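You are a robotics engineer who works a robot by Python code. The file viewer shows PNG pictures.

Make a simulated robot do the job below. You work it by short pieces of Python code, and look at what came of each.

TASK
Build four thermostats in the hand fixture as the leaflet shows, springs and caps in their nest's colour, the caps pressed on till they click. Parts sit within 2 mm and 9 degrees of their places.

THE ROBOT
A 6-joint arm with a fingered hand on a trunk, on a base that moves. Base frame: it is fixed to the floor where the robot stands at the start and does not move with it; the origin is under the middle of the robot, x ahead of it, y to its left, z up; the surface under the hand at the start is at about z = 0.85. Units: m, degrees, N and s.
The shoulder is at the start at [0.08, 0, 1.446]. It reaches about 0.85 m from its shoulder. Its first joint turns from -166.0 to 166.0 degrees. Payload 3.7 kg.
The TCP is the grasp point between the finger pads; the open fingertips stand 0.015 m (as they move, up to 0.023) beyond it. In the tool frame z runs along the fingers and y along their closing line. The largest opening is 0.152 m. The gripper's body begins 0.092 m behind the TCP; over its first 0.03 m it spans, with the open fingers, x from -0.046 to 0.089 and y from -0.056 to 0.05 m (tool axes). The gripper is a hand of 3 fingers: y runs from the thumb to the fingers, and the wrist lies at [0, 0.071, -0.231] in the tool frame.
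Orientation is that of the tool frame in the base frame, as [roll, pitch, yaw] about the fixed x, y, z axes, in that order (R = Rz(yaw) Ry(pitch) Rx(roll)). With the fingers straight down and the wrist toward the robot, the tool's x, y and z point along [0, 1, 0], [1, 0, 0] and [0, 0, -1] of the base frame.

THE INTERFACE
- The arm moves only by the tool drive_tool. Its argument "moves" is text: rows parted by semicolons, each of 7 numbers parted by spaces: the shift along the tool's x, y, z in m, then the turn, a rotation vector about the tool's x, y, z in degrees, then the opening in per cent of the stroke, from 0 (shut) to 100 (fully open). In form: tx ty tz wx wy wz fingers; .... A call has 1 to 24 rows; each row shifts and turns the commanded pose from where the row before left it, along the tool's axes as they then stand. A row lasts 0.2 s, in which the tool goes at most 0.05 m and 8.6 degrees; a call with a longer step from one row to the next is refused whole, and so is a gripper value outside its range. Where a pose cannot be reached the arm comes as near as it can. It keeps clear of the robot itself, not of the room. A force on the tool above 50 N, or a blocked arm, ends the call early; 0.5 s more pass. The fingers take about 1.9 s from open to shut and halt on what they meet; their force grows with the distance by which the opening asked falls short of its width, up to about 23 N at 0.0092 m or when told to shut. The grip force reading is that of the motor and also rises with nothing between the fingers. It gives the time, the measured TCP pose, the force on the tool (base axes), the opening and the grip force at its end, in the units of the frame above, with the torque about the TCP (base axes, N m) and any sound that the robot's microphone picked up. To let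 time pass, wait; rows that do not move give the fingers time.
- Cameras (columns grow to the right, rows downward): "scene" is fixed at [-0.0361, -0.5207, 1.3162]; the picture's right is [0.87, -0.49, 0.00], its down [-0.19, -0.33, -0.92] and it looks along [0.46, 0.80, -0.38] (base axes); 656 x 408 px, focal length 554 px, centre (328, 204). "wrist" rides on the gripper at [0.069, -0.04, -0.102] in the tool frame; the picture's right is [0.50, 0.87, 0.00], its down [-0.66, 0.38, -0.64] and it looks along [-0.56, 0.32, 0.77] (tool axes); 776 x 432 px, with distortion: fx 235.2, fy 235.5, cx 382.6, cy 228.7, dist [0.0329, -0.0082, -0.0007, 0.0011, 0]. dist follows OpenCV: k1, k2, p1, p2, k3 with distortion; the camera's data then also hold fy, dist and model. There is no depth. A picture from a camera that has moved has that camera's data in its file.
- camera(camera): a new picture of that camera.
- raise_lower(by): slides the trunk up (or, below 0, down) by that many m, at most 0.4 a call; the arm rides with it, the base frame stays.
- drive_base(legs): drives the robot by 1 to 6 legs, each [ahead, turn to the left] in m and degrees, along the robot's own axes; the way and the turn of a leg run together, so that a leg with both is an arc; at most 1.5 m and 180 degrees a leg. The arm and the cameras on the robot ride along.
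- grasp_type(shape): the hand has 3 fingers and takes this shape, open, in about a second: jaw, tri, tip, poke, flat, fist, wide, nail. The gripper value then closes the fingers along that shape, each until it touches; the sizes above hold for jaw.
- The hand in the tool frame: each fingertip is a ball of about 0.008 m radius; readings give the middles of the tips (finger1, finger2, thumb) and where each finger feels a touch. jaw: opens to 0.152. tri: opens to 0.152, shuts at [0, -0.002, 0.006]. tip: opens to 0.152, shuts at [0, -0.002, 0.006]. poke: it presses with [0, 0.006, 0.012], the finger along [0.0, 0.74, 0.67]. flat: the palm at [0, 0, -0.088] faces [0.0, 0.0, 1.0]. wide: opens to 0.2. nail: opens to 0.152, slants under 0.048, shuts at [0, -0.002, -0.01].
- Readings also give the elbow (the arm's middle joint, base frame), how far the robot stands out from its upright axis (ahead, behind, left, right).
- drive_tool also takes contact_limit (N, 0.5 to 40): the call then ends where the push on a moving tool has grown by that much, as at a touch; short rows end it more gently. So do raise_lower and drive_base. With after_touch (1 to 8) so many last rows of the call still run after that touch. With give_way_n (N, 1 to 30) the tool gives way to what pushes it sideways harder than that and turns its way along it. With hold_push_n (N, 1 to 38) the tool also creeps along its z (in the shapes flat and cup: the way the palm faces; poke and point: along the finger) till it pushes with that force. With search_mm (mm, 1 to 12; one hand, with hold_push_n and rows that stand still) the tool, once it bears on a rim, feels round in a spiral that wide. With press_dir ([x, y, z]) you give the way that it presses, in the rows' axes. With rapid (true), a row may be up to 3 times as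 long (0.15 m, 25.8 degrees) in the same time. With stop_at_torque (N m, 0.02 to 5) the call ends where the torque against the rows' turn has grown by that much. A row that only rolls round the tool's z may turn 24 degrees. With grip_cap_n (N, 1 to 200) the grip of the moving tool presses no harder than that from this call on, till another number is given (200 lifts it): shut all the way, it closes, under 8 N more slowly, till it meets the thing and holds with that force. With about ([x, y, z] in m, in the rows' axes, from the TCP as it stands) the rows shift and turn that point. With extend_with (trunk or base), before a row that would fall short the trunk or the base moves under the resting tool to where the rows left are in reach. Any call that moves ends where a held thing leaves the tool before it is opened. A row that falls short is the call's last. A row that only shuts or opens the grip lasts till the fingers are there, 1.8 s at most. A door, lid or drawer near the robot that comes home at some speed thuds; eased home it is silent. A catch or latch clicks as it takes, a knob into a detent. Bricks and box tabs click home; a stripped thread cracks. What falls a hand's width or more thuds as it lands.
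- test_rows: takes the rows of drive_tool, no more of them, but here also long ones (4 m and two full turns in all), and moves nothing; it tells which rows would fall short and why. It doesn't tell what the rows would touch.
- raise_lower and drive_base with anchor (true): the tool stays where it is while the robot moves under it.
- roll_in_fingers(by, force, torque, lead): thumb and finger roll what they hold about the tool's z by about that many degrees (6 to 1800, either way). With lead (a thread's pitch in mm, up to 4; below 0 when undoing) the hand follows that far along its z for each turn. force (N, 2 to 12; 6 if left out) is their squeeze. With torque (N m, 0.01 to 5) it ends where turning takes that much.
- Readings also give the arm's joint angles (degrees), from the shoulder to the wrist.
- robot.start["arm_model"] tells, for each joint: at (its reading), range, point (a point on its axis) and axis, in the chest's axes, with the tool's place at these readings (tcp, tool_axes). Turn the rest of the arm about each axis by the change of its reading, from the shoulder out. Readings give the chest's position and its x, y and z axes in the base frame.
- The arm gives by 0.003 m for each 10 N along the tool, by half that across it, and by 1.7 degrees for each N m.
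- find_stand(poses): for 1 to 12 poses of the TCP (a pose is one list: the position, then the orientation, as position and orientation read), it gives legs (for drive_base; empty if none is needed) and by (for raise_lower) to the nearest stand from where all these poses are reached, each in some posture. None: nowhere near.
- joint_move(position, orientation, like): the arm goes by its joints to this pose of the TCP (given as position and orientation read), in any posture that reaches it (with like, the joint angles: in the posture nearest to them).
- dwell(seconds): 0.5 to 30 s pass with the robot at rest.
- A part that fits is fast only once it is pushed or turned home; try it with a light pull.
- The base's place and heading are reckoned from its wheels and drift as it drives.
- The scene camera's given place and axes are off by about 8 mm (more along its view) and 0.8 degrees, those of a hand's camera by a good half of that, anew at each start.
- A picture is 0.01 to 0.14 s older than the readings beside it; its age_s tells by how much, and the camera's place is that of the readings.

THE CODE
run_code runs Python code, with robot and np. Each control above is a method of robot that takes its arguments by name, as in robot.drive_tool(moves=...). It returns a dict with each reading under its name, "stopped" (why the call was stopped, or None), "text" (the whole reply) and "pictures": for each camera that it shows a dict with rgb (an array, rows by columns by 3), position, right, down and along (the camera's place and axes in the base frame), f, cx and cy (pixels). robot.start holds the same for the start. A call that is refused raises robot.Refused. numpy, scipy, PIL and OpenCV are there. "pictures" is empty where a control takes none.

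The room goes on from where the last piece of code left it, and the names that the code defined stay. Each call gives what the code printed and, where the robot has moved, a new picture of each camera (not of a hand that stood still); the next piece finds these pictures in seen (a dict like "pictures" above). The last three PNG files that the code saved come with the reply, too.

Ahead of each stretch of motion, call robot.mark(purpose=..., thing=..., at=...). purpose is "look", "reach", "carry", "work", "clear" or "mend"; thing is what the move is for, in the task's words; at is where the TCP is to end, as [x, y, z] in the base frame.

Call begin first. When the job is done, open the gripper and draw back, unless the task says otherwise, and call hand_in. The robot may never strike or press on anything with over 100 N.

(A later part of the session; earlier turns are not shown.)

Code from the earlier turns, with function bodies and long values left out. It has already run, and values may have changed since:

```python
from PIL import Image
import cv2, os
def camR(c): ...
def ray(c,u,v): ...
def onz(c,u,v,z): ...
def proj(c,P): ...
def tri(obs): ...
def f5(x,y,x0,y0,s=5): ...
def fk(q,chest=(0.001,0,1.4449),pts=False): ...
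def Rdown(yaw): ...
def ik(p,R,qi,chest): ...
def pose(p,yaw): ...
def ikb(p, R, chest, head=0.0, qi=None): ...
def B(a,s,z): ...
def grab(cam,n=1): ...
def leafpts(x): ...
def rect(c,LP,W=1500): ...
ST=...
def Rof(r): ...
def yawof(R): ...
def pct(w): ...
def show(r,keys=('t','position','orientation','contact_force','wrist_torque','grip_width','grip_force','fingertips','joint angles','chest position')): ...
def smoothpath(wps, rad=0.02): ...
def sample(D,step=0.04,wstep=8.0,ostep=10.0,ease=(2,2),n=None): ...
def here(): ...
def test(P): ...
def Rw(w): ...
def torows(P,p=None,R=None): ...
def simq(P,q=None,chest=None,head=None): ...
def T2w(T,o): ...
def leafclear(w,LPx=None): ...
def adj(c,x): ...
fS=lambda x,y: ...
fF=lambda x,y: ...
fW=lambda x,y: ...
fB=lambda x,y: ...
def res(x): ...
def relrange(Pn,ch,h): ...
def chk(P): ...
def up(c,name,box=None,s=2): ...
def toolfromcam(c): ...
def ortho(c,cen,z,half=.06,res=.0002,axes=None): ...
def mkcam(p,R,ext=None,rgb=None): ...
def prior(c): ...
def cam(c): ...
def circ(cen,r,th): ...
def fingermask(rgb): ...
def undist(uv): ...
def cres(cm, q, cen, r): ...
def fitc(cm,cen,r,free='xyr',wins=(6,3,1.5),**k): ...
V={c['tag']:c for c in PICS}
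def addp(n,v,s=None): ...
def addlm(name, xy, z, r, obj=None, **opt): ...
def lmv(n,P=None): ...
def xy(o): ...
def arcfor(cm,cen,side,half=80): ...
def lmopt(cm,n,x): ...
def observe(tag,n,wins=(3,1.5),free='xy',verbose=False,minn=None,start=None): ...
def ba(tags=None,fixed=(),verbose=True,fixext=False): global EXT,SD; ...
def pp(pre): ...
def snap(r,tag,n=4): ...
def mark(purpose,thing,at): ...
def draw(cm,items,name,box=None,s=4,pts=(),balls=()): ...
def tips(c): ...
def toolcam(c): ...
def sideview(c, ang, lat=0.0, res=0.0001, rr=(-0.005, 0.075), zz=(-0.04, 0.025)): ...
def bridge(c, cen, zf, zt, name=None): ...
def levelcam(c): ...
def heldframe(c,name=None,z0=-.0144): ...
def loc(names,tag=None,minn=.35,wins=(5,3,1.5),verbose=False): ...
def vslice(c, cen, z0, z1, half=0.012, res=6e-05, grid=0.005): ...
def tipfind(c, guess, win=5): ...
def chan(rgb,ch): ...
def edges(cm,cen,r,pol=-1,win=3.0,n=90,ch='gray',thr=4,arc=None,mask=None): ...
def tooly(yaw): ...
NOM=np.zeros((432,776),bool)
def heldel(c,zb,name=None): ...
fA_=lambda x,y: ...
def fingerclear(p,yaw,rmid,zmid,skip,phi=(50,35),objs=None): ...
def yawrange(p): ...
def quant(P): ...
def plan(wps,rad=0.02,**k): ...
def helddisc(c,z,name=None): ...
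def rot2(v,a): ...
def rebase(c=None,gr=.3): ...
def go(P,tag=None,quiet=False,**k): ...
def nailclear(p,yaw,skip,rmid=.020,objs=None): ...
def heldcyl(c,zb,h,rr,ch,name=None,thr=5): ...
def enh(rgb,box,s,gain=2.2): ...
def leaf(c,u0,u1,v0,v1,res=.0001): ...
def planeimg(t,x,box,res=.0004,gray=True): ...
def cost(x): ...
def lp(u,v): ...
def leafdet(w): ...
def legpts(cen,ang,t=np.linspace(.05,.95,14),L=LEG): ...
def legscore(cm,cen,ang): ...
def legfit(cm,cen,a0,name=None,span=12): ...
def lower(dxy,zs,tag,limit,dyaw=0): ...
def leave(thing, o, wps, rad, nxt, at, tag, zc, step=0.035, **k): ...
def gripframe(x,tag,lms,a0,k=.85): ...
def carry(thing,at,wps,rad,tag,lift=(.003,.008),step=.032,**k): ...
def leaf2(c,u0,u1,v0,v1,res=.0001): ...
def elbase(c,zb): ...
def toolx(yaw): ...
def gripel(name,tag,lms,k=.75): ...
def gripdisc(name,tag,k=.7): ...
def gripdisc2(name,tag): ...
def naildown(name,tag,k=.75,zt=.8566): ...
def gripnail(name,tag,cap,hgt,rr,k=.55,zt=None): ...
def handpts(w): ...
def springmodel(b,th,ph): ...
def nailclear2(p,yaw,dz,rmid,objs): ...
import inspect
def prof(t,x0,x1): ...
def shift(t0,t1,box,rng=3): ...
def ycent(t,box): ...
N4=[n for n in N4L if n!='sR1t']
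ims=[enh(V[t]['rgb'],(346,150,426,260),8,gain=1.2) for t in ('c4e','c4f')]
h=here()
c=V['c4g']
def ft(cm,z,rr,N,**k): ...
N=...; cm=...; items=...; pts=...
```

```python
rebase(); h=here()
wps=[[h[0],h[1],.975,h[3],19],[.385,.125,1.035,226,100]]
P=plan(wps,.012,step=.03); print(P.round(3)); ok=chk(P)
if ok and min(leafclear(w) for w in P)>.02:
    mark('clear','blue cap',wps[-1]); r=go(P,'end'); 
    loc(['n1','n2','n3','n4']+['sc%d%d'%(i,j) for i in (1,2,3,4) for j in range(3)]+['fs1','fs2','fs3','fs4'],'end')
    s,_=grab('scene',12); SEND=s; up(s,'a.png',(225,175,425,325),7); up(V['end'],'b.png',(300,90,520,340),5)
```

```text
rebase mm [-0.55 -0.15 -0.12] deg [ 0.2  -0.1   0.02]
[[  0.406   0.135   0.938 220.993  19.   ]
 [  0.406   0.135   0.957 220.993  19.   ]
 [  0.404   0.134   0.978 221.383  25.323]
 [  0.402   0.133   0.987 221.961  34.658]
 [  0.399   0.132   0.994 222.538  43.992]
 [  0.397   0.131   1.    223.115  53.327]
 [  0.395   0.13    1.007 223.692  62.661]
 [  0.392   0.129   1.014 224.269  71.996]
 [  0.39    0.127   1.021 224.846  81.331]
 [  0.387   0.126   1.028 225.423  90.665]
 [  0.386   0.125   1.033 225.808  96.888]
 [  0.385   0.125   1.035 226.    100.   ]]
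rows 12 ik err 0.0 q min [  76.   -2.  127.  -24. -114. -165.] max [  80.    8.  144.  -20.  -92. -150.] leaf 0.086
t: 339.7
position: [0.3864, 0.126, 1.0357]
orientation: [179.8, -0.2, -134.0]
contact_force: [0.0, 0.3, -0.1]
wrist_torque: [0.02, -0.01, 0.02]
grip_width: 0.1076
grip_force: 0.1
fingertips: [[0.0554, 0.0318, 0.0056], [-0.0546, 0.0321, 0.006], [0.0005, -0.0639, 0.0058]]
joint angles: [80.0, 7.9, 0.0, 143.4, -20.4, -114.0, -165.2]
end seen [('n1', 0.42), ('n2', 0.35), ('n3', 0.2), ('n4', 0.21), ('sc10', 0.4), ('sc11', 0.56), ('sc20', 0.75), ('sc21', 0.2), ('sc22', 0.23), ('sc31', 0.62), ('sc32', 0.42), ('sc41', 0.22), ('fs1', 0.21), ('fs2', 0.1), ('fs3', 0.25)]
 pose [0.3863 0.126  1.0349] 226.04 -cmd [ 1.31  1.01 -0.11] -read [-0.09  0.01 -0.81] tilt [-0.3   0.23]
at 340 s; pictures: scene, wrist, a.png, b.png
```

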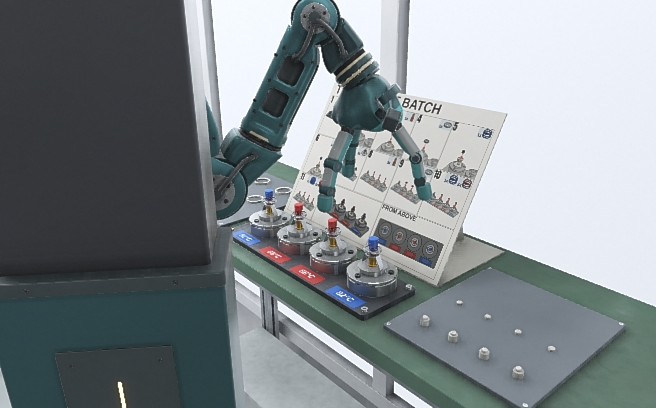

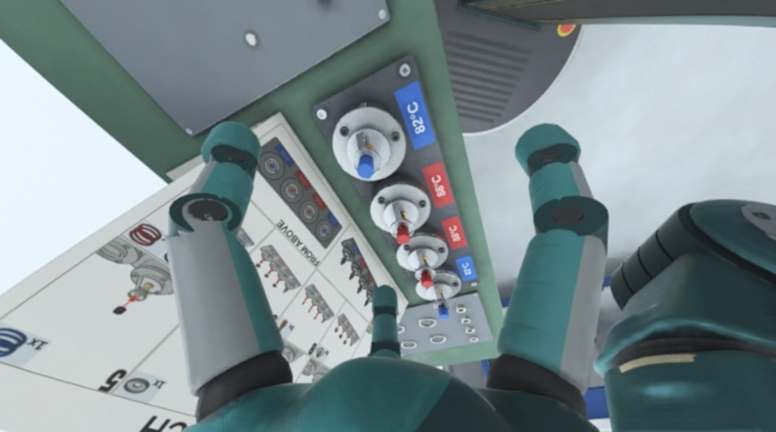

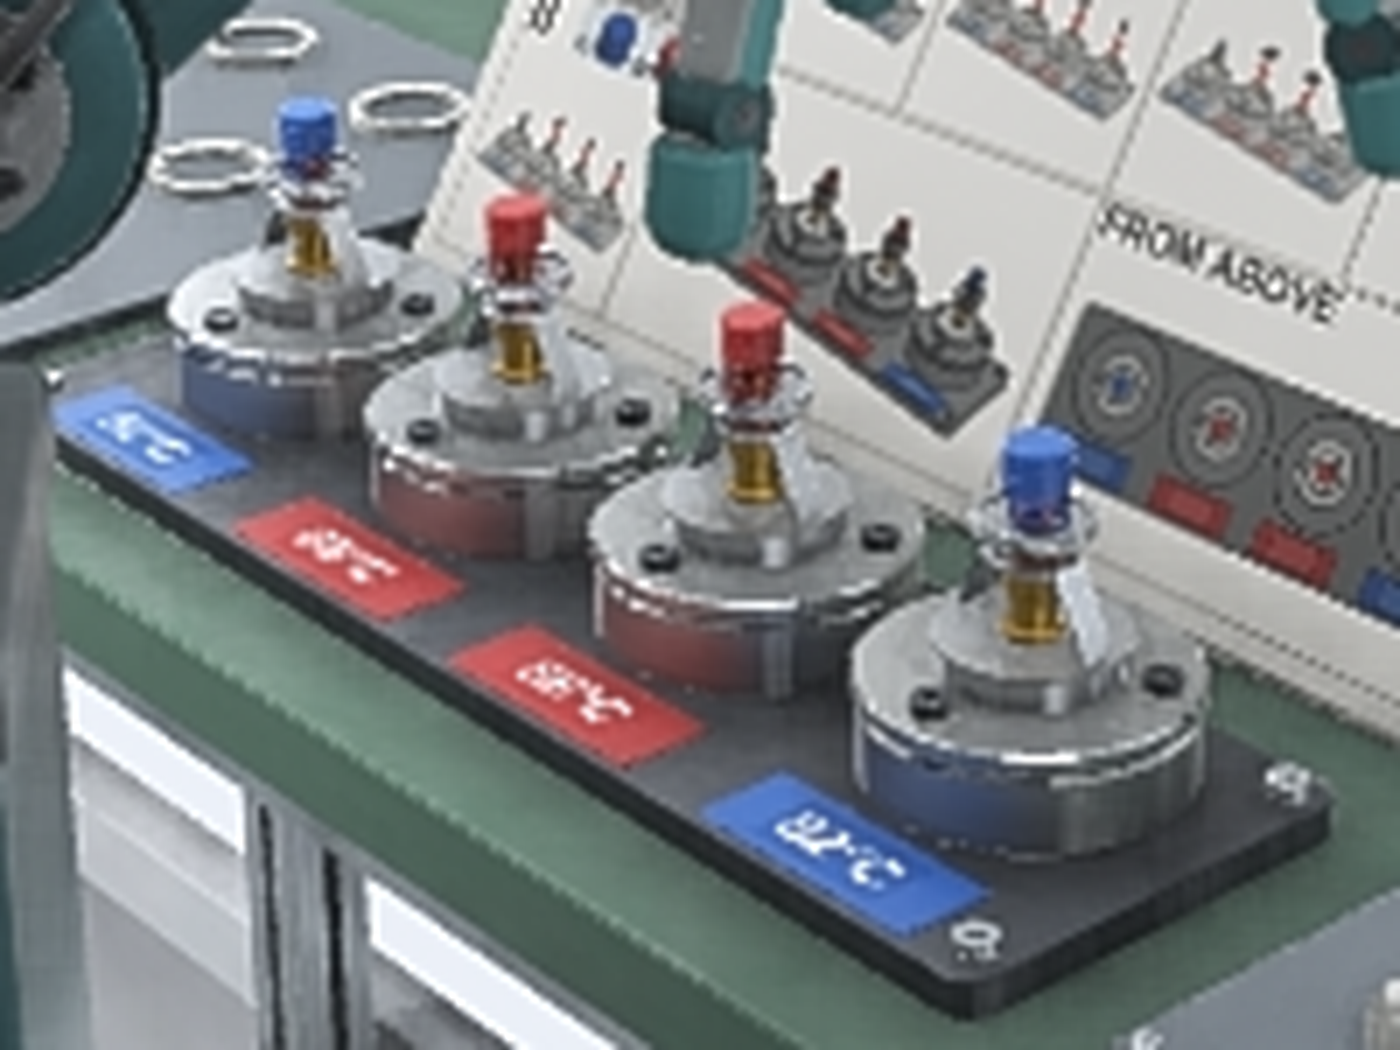

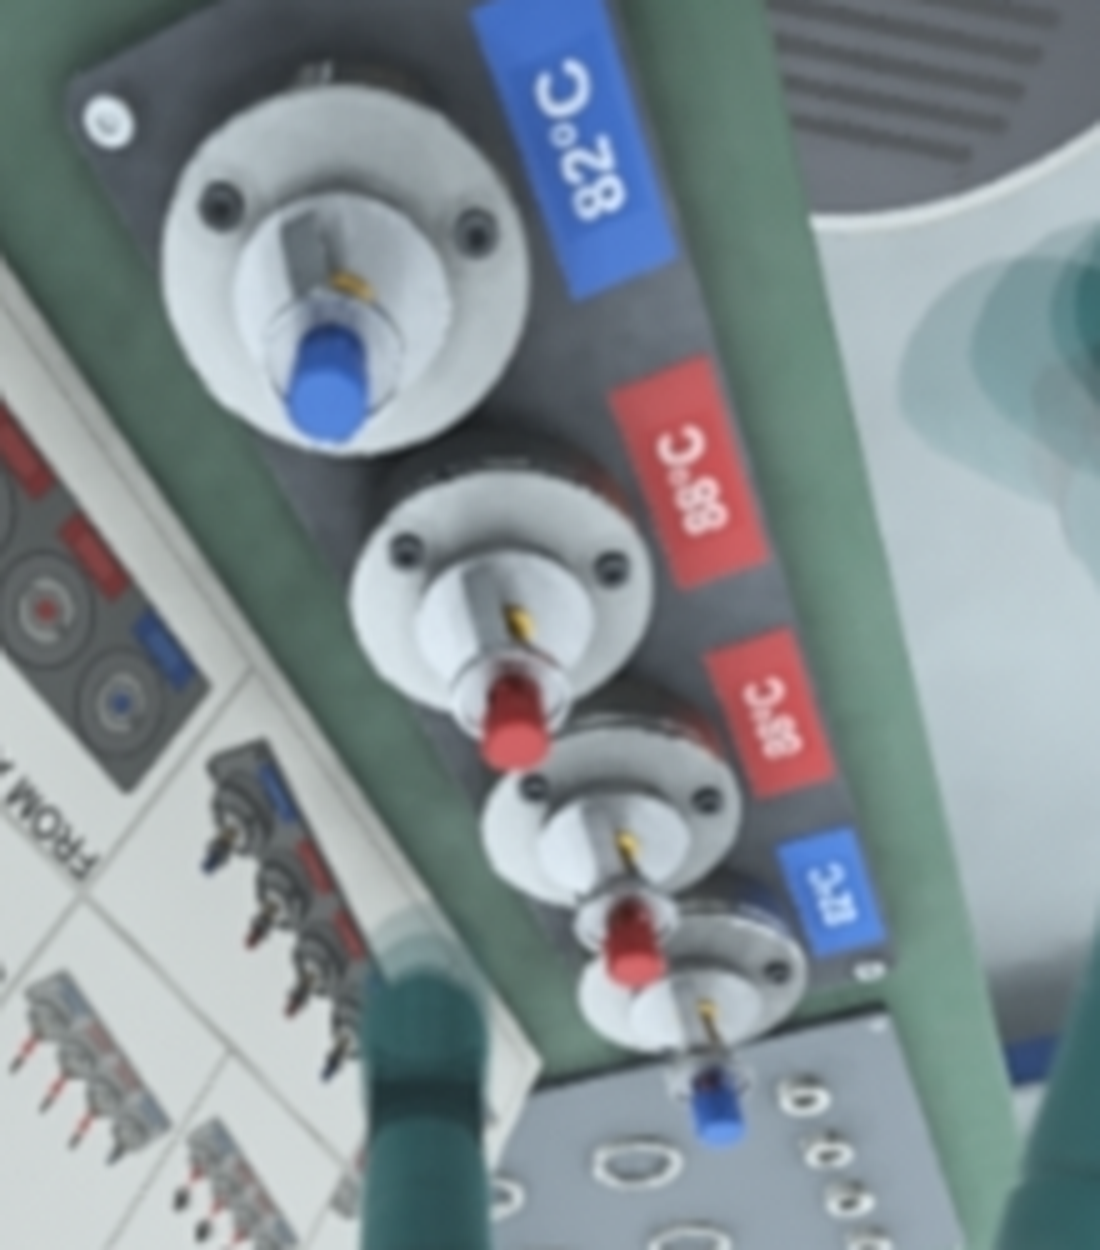

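```python
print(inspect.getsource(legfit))
c=snap(ST['r'],'end2',n=12)
loc(['n1','n2','n3','n4']+['sc%d%d'%(i,j) for i in (1,2,3,4) for j in range(3)]+['fs1','fs2','fs3','fs4'],'end2')
cm=cam(c); items=[];pts=[]
for n,ch in (('n1','blue'),('n2','red'),('n3','red'),('n4','blue')):
    N=lmv(n)[:2]; print(n)
    ft(cm,.8954,.0234,N,free='xy',wins=(2,1.2),n=40,arc=arcfor(cm,N,'near',80))
    ft(cm,.925,.0138,N,free='xy',wins=(2,1.2),n=50,arc=arcfor(cm,N,'near',130))
    ft(cm,.9425,.0078,N,free='xy',wins=(2,1.2),n=30,ch=ch,thr=4,arc=arcfor(cm,N,'far',95))
draw(cm,items,'a.png',(325,105,470,325),6,pts=pts)
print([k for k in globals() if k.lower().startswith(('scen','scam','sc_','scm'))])
s0=robot.start['pictures']['scene']['rgb']; s1,_=grab('scene',8)
Image.fromarray(np.vstack([cv2.resize(s0,None,fx=2,fy=2),cv2.resize(s1['rgb'],None,fx=2,fy=2)])).save('b.png')
```

```text
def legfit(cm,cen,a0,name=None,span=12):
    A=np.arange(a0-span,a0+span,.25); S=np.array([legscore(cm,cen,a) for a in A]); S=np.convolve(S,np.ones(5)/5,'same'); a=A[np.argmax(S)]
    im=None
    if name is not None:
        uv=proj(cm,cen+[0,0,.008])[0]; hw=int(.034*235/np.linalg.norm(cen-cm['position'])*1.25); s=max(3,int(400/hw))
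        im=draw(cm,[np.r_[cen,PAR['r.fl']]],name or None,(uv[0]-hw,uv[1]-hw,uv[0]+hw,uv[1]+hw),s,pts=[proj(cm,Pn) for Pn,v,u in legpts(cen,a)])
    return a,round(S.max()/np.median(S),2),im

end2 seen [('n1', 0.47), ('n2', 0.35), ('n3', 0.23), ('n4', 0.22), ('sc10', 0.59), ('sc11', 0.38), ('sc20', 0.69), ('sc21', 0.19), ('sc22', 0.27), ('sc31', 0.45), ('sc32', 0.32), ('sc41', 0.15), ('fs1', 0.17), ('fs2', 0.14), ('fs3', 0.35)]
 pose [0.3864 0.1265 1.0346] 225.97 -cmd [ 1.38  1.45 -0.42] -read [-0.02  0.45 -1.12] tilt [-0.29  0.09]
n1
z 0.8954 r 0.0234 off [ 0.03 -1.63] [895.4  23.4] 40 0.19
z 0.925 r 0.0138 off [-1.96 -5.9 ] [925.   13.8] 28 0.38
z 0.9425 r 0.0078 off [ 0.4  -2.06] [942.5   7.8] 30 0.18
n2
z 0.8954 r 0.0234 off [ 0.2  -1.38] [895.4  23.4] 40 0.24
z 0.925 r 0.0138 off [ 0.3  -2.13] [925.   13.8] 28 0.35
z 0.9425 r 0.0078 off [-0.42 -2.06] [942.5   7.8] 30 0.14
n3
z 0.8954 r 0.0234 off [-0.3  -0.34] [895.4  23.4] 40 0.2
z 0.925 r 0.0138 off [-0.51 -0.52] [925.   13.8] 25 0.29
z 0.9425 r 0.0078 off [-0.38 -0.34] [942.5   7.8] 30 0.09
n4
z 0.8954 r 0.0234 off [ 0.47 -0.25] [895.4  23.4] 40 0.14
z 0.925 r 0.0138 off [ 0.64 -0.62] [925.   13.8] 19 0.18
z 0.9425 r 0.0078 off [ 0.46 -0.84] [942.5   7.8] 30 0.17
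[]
at 340 s; pictures: a.png, b.png
```

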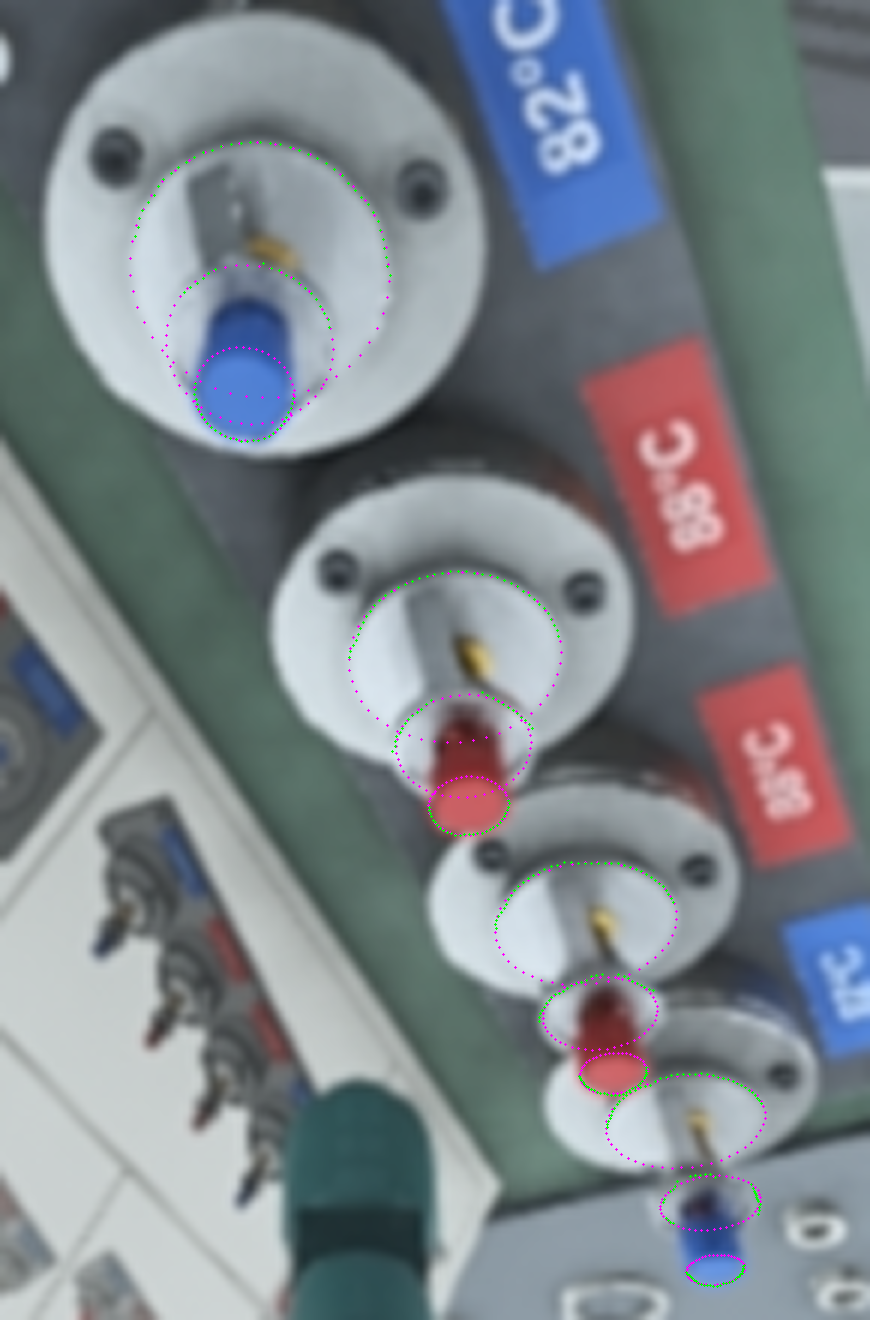

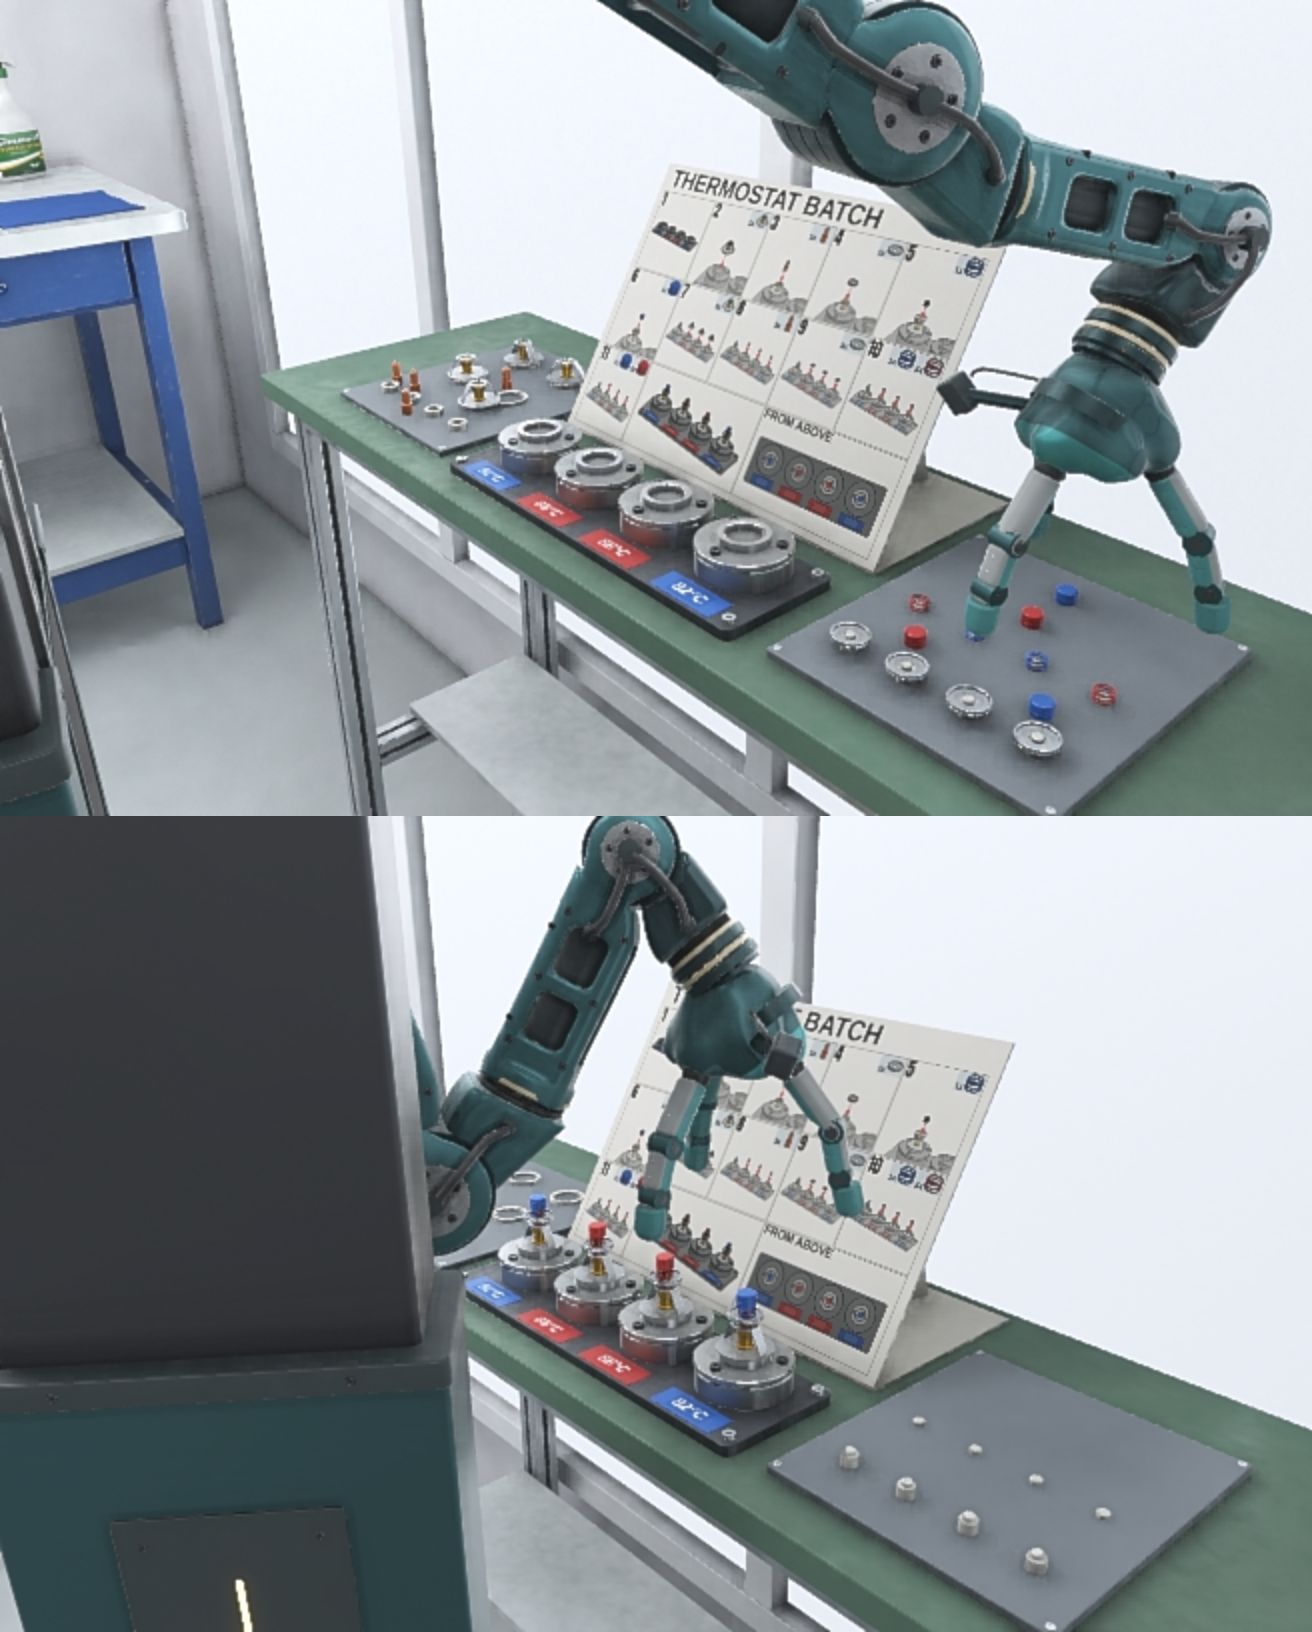

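```python
ims=[]
for t,n in (('c2d','n1'),('end2','n1'),('end2','n2'),('c3g','n2'),('end2','n3'),('c4g','n3'),('end2','n4'),('c4g','n4')):
    cm=cam(V[t]); F='F'+n[1]
    try:
        a,q,im=legfit(cm,lmv(F)[:3],100,name='' if t=='end2' else None); print(t,n,a,q)
        if im is not None: ims.append(cv2.resize(im,(420,420)))
    except Exception as e: print(t,n,e)
Image.fromarray(np.hstack(ims)).save('a.png')
row=[np.array(Image.fromarray(vslice(V[t],lmv(n)[:2],.893,.952,half=.02,res=.0001)).resize((400,590))) for t,n in (('c3g','n1'),('c3g','n2'),('c4g','n3'),('c4g','n4'))]
Image.fromarray(np.hstack(row)).save('b.png')
Image.fromarray(np.hstack([enh(SEND['rgb'],(x-18,y-6,x+18,y+40),11,gain=1.0) for x,y in ((269,189),(299,203),(332,219),(373,237))])).save('c.png')
```

```text
c2d n1 88.5 2.08
end2 n1 100.0 1.3
end2 n2 100.0 1.3
c3g n2 99.25 1.91
end2 n3 97.25 1.56
c4g n3 97.5 1.99
end2 n4 101.5 1.64
c4g n4 101.75 2.66
at 340 s; pictures: a.png, b.png, c.png
```

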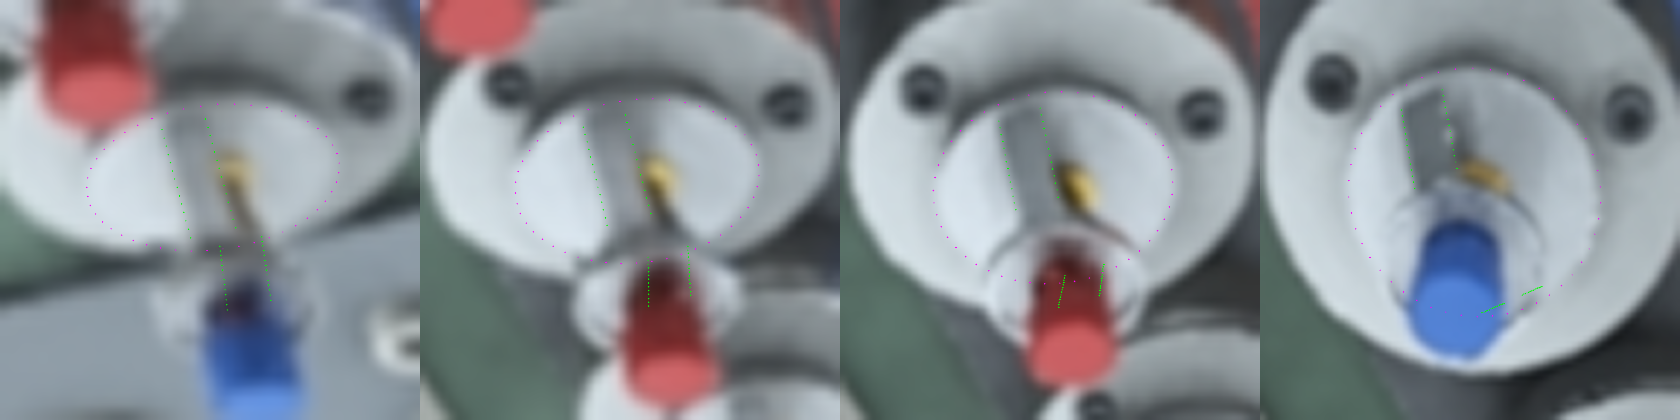

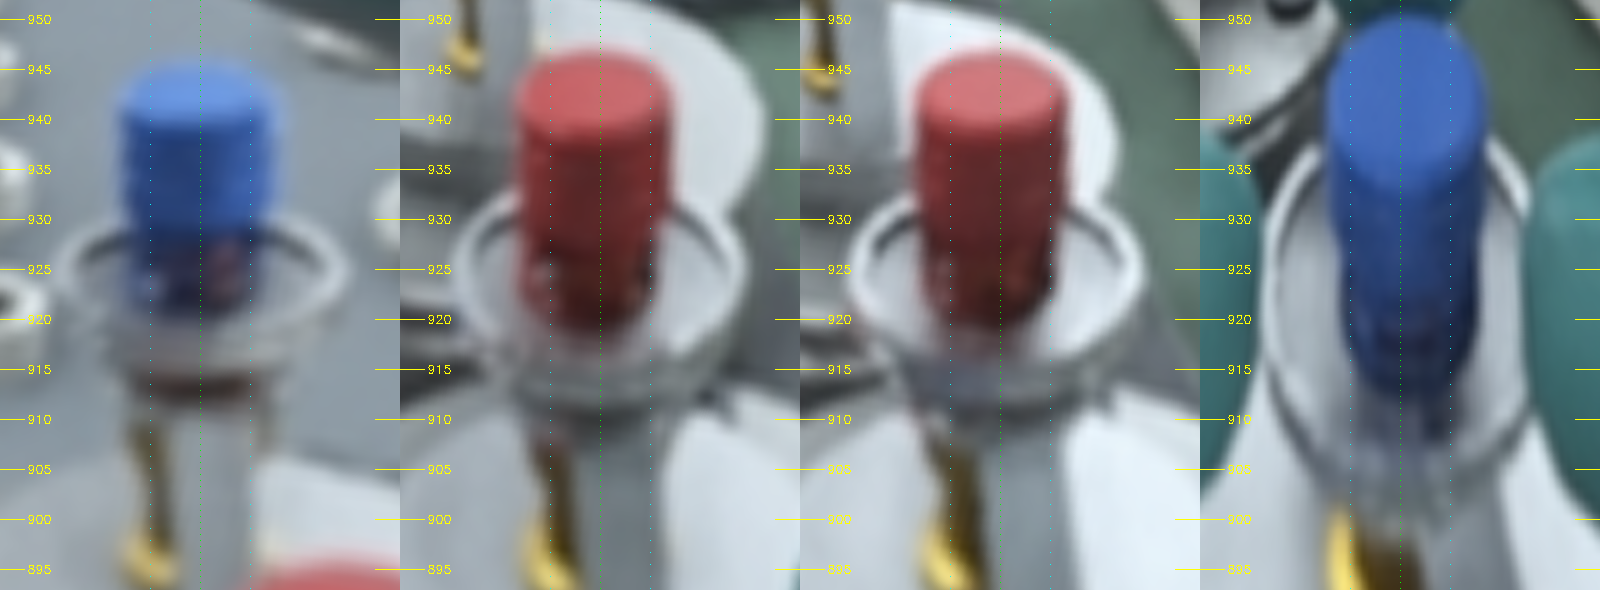

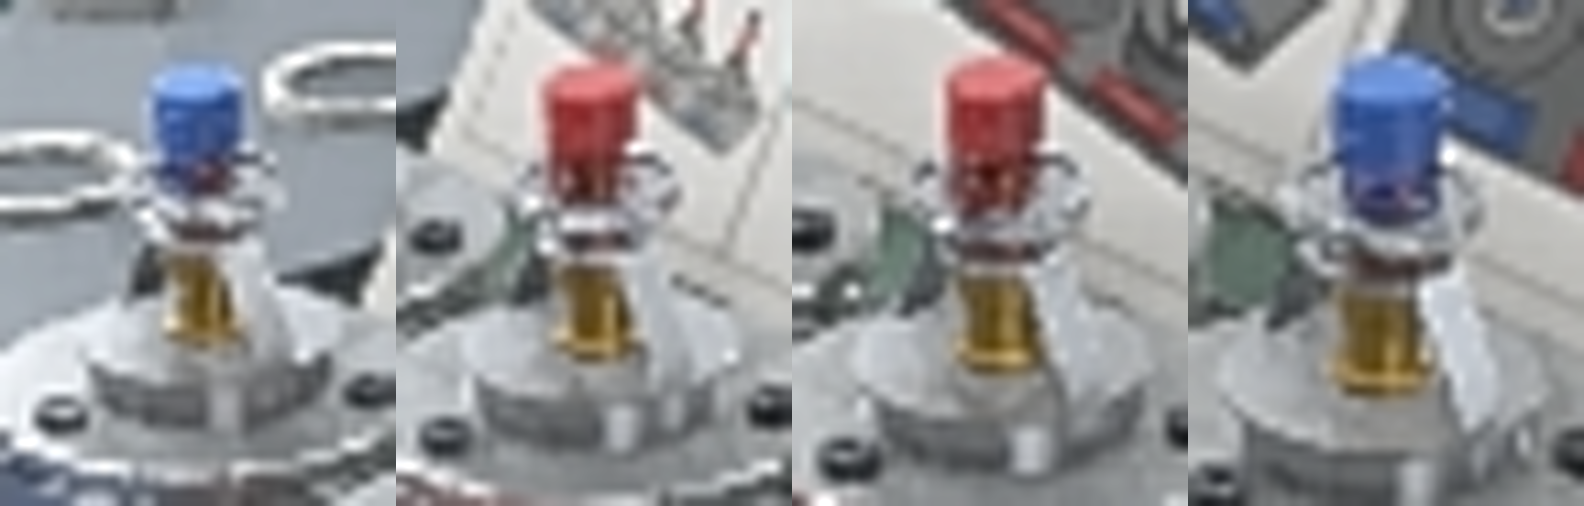

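Request:
hand_in()

```text
Handed in.
```

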